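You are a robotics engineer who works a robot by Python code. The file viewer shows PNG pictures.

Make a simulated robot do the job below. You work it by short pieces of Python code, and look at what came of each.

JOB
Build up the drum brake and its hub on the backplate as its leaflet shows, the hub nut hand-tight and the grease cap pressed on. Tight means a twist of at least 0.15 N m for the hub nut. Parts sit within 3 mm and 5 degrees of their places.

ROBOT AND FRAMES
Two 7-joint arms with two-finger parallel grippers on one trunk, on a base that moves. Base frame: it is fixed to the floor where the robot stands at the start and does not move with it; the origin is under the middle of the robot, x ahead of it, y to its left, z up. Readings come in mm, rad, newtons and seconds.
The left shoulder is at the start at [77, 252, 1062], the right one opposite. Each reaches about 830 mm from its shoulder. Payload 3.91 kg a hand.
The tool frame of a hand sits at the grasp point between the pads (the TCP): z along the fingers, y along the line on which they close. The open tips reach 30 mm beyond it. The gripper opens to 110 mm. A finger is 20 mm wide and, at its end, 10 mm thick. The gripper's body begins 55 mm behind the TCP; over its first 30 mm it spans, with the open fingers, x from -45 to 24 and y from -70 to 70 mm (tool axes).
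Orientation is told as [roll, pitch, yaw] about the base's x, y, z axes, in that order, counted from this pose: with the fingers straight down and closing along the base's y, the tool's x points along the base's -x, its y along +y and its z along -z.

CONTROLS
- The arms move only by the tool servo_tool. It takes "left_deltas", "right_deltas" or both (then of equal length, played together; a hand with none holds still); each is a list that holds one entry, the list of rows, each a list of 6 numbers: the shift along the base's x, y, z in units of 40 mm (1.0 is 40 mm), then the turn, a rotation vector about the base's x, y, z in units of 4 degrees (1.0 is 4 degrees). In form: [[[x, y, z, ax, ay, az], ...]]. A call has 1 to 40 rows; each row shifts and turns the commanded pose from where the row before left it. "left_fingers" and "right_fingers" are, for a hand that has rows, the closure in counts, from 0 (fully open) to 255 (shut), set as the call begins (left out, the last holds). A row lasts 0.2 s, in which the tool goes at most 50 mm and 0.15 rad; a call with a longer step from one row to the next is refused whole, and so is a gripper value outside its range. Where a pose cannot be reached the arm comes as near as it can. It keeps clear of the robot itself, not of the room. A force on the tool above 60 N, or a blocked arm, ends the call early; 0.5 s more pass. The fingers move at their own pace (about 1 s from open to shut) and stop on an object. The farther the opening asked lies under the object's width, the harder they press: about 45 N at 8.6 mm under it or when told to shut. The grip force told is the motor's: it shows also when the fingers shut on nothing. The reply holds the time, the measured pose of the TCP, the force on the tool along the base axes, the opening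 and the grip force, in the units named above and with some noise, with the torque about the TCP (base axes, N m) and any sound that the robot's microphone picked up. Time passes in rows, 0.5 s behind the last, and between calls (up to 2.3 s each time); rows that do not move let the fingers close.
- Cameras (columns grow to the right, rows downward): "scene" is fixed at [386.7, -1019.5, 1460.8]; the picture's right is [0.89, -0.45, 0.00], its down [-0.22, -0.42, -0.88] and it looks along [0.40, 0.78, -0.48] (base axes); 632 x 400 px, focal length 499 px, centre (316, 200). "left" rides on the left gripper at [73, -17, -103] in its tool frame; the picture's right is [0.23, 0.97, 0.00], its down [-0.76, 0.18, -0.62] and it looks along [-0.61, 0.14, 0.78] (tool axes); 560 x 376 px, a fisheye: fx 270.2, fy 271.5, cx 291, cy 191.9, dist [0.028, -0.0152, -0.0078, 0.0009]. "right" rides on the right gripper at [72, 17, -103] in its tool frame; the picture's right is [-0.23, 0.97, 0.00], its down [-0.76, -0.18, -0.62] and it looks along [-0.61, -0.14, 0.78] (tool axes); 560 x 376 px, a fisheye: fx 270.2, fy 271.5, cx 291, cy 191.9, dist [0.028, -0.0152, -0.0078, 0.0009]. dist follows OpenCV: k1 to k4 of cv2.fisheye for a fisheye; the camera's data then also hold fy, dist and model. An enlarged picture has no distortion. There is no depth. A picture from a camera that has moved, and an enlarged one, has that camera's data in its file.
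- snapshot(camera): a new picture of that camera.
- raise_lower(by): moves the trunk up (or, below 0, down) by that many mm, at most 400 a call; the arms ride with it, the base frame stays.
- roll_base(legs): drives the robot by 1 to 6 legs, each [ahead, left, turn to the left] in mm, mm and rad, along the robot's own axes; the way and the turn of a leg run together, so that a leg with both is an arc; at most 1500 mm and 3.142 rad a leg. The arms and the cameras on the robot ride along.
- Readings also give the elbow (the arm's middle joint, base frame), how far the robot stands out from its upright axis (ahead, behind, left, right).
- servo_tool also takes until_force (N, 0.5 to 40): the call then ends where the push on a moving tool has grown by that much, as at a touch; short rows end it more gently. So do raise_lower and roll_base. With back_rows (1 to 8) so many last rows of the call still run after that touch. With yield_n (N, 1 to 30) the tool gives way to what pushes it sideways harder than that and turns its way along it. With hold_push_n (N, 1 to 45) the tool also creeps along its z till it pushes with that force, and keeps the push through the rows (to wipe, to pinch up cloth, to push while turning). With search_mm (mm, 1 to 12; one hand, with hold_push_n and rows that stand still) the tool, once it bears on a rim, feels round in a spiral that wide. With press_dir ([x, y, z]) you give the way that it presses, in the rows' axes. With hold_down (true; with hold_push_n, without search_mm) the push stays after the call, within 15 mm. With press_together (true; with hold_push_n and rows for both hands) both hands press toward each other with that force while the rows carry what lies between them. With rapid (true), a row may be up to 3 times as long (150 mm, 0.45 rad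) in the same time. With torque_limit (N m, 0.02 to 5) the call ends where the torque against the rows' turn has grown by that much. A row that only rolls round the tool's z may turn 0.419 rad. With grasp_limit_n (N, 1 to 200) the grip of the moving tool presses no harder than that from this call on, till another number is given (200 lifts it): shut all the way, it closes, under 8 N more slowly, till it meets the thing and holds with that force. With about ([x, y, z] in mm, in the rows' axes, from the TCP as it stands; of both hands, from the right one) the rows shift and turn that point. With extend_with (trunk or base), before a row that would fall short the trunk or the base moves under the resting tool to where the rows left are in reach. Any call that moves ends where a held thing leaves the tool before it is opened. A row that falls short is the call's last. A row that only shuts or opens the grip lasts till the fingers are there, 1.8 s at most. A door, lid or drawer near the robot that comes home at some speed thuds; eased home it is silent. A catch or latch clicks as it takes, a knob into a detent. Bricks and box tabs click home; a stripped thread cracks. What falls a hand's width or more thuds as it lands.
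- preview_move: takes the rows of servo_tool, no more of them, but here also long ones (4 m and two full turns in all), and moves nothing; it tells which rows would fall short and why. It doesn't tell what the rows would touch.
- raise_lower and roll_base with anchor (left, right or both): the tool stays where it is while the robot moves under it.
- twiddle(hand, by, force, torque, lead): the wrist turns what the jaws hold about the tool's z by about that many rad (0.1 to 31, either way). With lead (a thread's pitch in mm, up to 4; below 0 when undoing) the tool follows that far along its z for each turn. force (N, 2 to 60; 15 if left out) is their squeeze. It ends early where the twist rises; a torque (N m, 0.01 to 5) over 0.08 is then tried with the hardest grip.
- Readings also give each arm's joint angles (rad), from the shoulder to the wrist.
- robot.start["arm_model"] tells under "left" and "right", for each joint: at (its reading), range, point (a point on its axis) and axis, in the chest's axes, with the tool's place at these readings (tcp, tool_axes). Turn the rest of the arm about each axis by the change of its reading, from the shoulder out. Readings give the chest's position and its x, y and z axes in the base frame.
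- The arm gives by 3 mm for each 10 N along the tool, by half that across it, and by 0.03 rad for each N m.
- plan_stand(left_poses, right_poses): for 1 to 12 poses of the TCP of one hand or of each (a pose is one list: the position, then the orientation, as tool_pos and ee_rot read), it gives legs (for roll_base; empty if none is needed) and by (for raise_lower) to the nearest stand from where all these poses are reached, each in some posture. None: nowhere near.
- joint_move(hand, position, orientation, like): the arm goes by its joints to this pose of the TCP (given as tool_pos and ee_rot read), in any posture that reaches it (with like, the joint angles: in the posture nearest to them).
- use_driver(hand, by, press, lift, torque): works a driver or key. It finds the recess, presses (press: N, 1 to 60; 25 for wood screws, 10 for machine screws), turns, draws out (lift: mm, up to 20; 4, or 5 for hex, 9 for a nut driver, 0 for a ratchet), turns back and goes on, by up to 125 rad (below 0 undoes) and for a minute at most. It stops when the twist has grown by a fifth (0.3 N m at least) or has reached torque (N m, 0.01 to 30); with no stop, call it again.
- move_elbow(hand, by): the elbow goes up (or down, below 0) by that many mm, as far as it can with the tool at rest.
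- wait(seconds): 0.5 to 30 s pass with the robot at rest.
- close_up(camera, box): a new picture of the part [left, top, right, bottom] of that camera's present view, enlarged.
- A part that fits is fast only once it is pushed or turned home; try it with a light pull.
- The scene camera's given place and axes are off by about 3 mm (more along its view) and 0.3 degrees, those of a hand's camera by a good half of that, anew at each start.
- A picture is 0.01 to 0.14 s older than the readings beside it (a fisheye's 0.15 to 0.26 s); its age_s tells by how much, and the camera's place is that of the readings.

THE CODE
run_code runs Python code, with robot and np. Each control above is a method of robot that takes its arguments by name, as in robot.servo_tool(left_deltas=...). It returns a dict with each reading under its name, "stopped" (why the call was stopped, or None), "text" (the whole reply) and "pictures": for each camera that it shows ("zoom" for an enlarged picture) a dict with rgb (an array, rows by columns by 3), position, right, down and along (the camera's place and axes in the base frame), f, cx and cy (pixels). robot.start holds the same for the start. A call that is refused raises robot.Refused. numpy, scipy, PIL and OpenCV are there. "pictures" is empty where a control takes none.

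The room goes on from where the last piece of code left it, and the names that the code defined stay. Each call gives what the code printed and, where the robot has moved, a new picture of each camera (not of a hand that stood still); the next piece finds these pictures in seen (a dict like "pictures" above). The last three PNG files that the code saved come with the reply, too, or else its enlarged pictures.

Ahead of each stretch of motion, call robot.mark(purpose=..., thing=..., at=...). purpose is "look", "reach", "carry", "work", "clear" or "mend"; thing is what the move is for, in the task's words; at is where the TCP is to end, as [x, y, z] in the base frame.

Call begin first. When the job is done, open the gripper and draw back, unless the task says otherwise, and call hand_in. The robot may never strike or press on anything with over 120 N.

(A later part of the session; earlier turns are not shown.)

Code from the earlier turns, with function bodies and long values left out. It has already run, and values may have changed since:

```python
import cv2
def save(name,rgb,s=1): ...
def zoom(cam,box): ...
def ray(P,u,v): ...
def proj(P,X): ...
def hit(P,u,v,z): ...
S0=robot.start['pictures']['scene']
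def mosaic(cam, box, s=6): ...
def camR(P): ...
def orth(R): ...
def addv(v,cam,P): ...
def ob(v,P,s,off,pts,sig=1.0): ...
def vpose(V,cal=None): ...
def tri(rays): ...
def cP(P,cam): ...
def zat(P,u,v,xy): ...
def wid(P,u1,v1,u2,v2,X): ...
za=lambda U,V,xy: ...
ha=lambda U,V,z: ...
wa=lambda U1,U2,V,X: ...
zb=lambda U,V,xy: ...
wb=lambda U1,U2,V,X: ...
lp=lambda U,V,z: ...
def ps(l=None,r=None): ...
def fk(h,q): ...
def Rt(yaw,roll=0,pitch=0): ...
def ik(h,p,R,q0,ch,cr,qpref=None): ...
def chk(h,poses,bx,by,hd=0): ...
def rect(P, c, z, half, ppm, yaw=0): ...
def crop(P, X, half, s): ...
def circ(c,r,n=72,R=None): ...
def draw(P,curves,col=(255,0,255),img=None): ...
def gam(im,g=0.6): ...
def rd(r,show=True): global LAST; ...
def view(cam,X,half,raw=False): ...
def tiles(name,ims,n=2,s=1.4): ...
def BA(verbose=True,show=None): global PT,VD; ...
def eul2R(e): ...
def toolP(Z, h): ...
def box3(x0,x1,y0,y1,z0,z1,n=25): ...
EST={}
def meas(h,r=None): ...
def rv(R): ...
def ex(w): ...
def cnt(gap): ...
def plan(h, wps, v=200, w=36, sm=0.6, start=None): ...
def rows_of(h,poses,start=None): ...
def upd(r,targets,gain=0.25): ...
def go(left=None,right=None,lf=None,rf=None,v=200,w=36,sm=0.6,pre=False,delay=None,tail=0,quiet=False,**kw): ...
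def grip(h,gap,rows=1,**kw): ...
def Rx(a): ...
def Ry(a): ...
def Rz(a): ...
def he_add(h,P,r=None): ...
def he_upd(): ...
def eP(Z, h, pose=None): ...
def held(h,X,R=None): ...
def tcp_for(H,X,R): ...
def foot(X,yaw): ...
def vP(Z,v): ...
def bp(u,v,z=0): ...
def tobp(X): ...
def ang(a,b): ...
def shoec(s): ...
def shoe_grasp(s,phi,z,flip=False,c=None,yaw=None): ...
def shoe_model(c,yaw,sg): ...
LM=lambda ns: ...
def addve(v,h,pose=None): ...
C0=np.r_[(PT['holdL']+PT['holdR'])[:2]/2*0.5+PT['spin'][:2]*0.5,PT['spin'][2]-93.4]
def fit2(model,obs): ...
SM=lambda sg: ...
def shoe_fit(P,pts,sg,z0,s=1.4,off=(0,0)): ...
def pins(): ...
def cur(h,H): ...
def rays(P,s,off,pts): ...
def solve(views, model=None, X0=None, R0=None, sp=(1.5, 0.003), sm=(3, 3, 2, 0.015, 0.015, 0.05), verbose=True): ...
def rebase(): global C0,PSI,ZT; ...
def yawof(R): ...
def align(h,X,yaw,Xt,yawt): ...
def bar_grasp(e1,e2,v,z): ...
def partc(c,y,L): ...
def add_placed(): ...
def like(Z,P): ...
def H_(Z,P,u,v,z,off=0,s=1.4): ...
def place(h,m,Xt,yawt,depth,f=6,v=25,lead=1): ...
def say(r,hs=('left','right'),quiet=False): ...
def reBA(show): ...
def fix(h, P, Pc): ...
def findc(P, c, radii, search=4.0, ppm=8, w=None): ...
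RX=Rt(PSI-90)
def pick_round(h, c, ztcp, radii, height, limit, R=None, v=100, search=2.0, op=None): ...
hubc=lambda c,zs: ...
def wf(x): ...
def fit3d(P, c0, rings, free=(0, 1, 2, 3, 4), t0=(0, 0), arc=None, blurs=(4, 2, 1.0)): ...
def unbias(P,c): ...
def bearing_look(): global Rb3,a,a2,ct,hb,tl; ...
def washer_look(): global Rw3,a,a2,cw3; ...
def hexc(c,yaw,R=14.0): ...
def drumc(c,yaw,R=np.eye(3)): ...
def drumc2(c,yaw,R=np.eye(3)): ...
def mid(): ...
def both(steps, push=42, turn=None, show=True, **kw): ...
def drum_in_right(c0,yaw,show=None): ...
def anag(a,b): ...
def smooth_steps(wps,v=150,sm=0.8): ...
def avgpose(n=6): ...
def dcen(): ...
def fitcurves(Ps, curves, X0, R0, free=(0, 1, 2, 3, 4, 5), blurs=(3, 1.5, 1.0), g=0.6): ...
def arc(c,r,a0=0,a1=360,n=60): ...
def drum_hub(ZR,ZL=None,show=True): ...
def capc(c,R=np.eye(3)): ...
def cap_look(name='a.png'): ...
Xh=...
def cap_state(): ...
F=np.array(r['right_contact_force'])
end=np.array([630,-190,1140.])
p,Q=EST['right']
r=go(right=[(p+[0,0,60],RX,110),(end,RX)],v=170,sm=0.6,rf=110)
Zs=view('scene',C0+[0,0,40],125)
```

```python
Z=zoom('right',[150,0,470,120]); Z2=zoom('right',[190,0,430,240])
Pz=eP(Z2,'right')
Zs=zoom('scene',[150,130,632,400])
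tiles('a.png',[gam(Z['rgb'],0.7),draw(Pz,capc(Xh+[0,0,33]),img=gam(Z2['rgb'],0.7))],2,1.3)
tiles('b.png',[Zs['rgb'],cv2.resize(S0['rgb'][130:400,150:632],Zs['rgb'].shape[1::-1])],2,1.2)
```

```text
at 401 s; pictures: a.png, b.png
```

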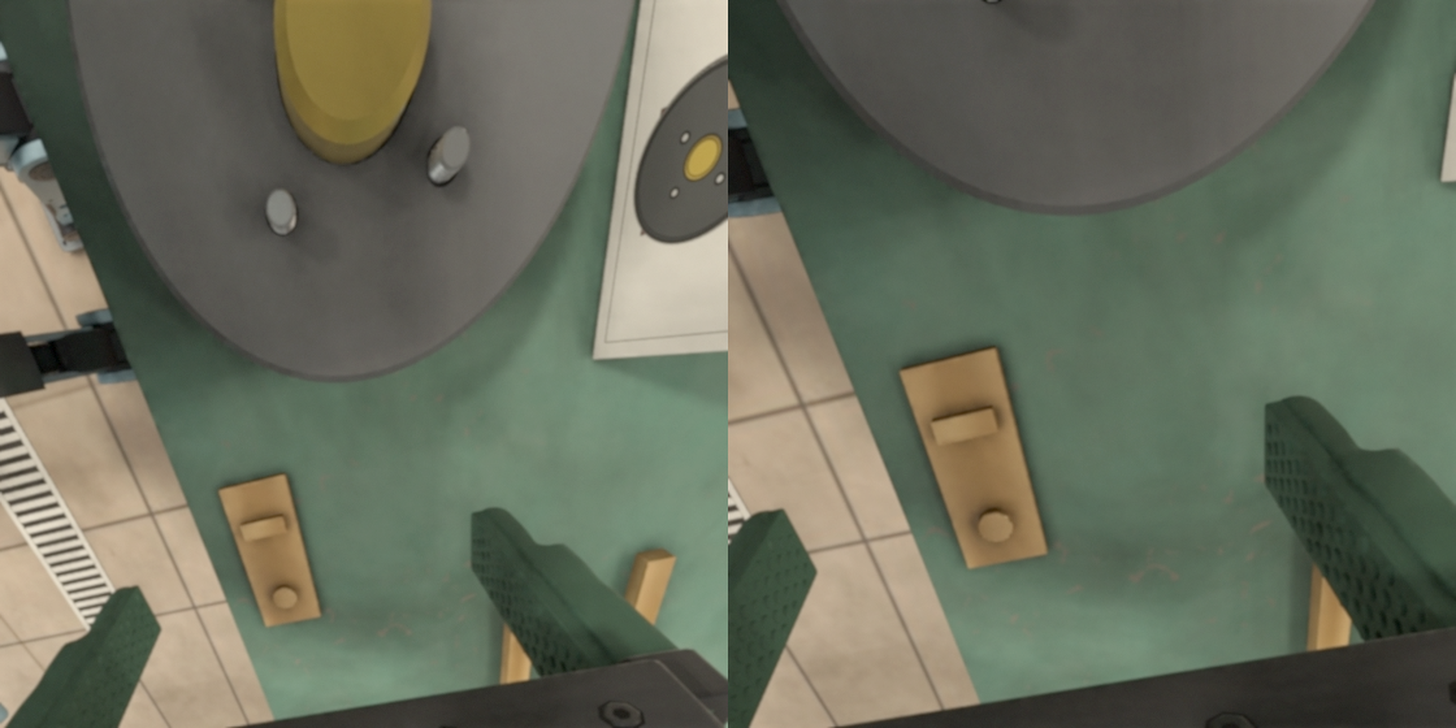

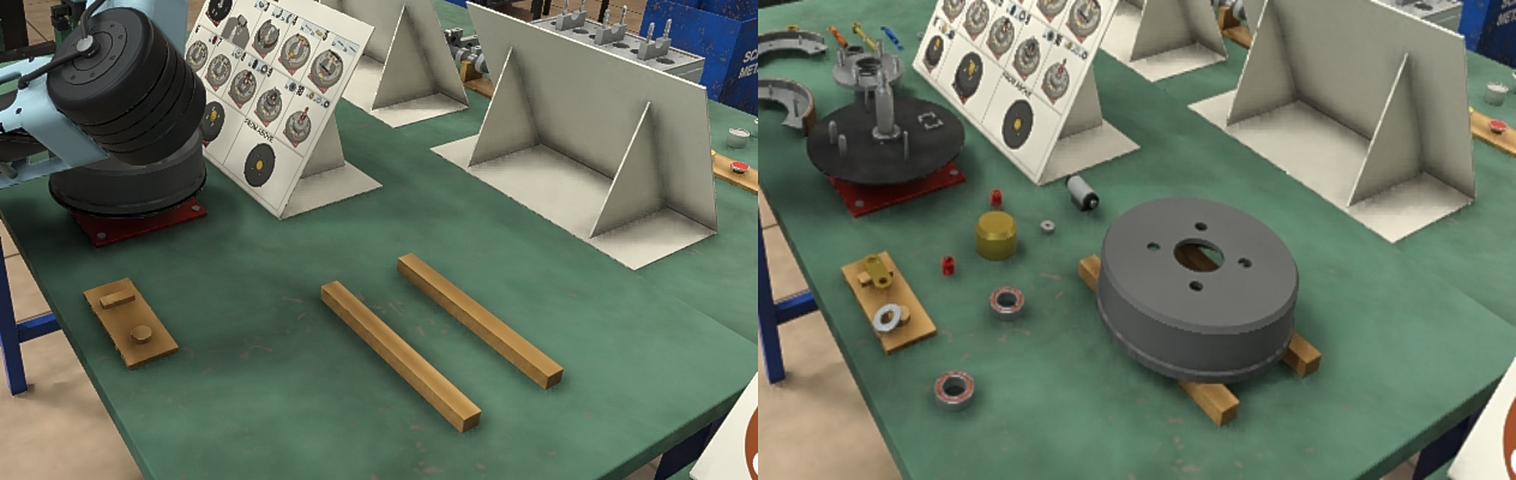

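Request:
hand_in()

```text
Handed in.
```

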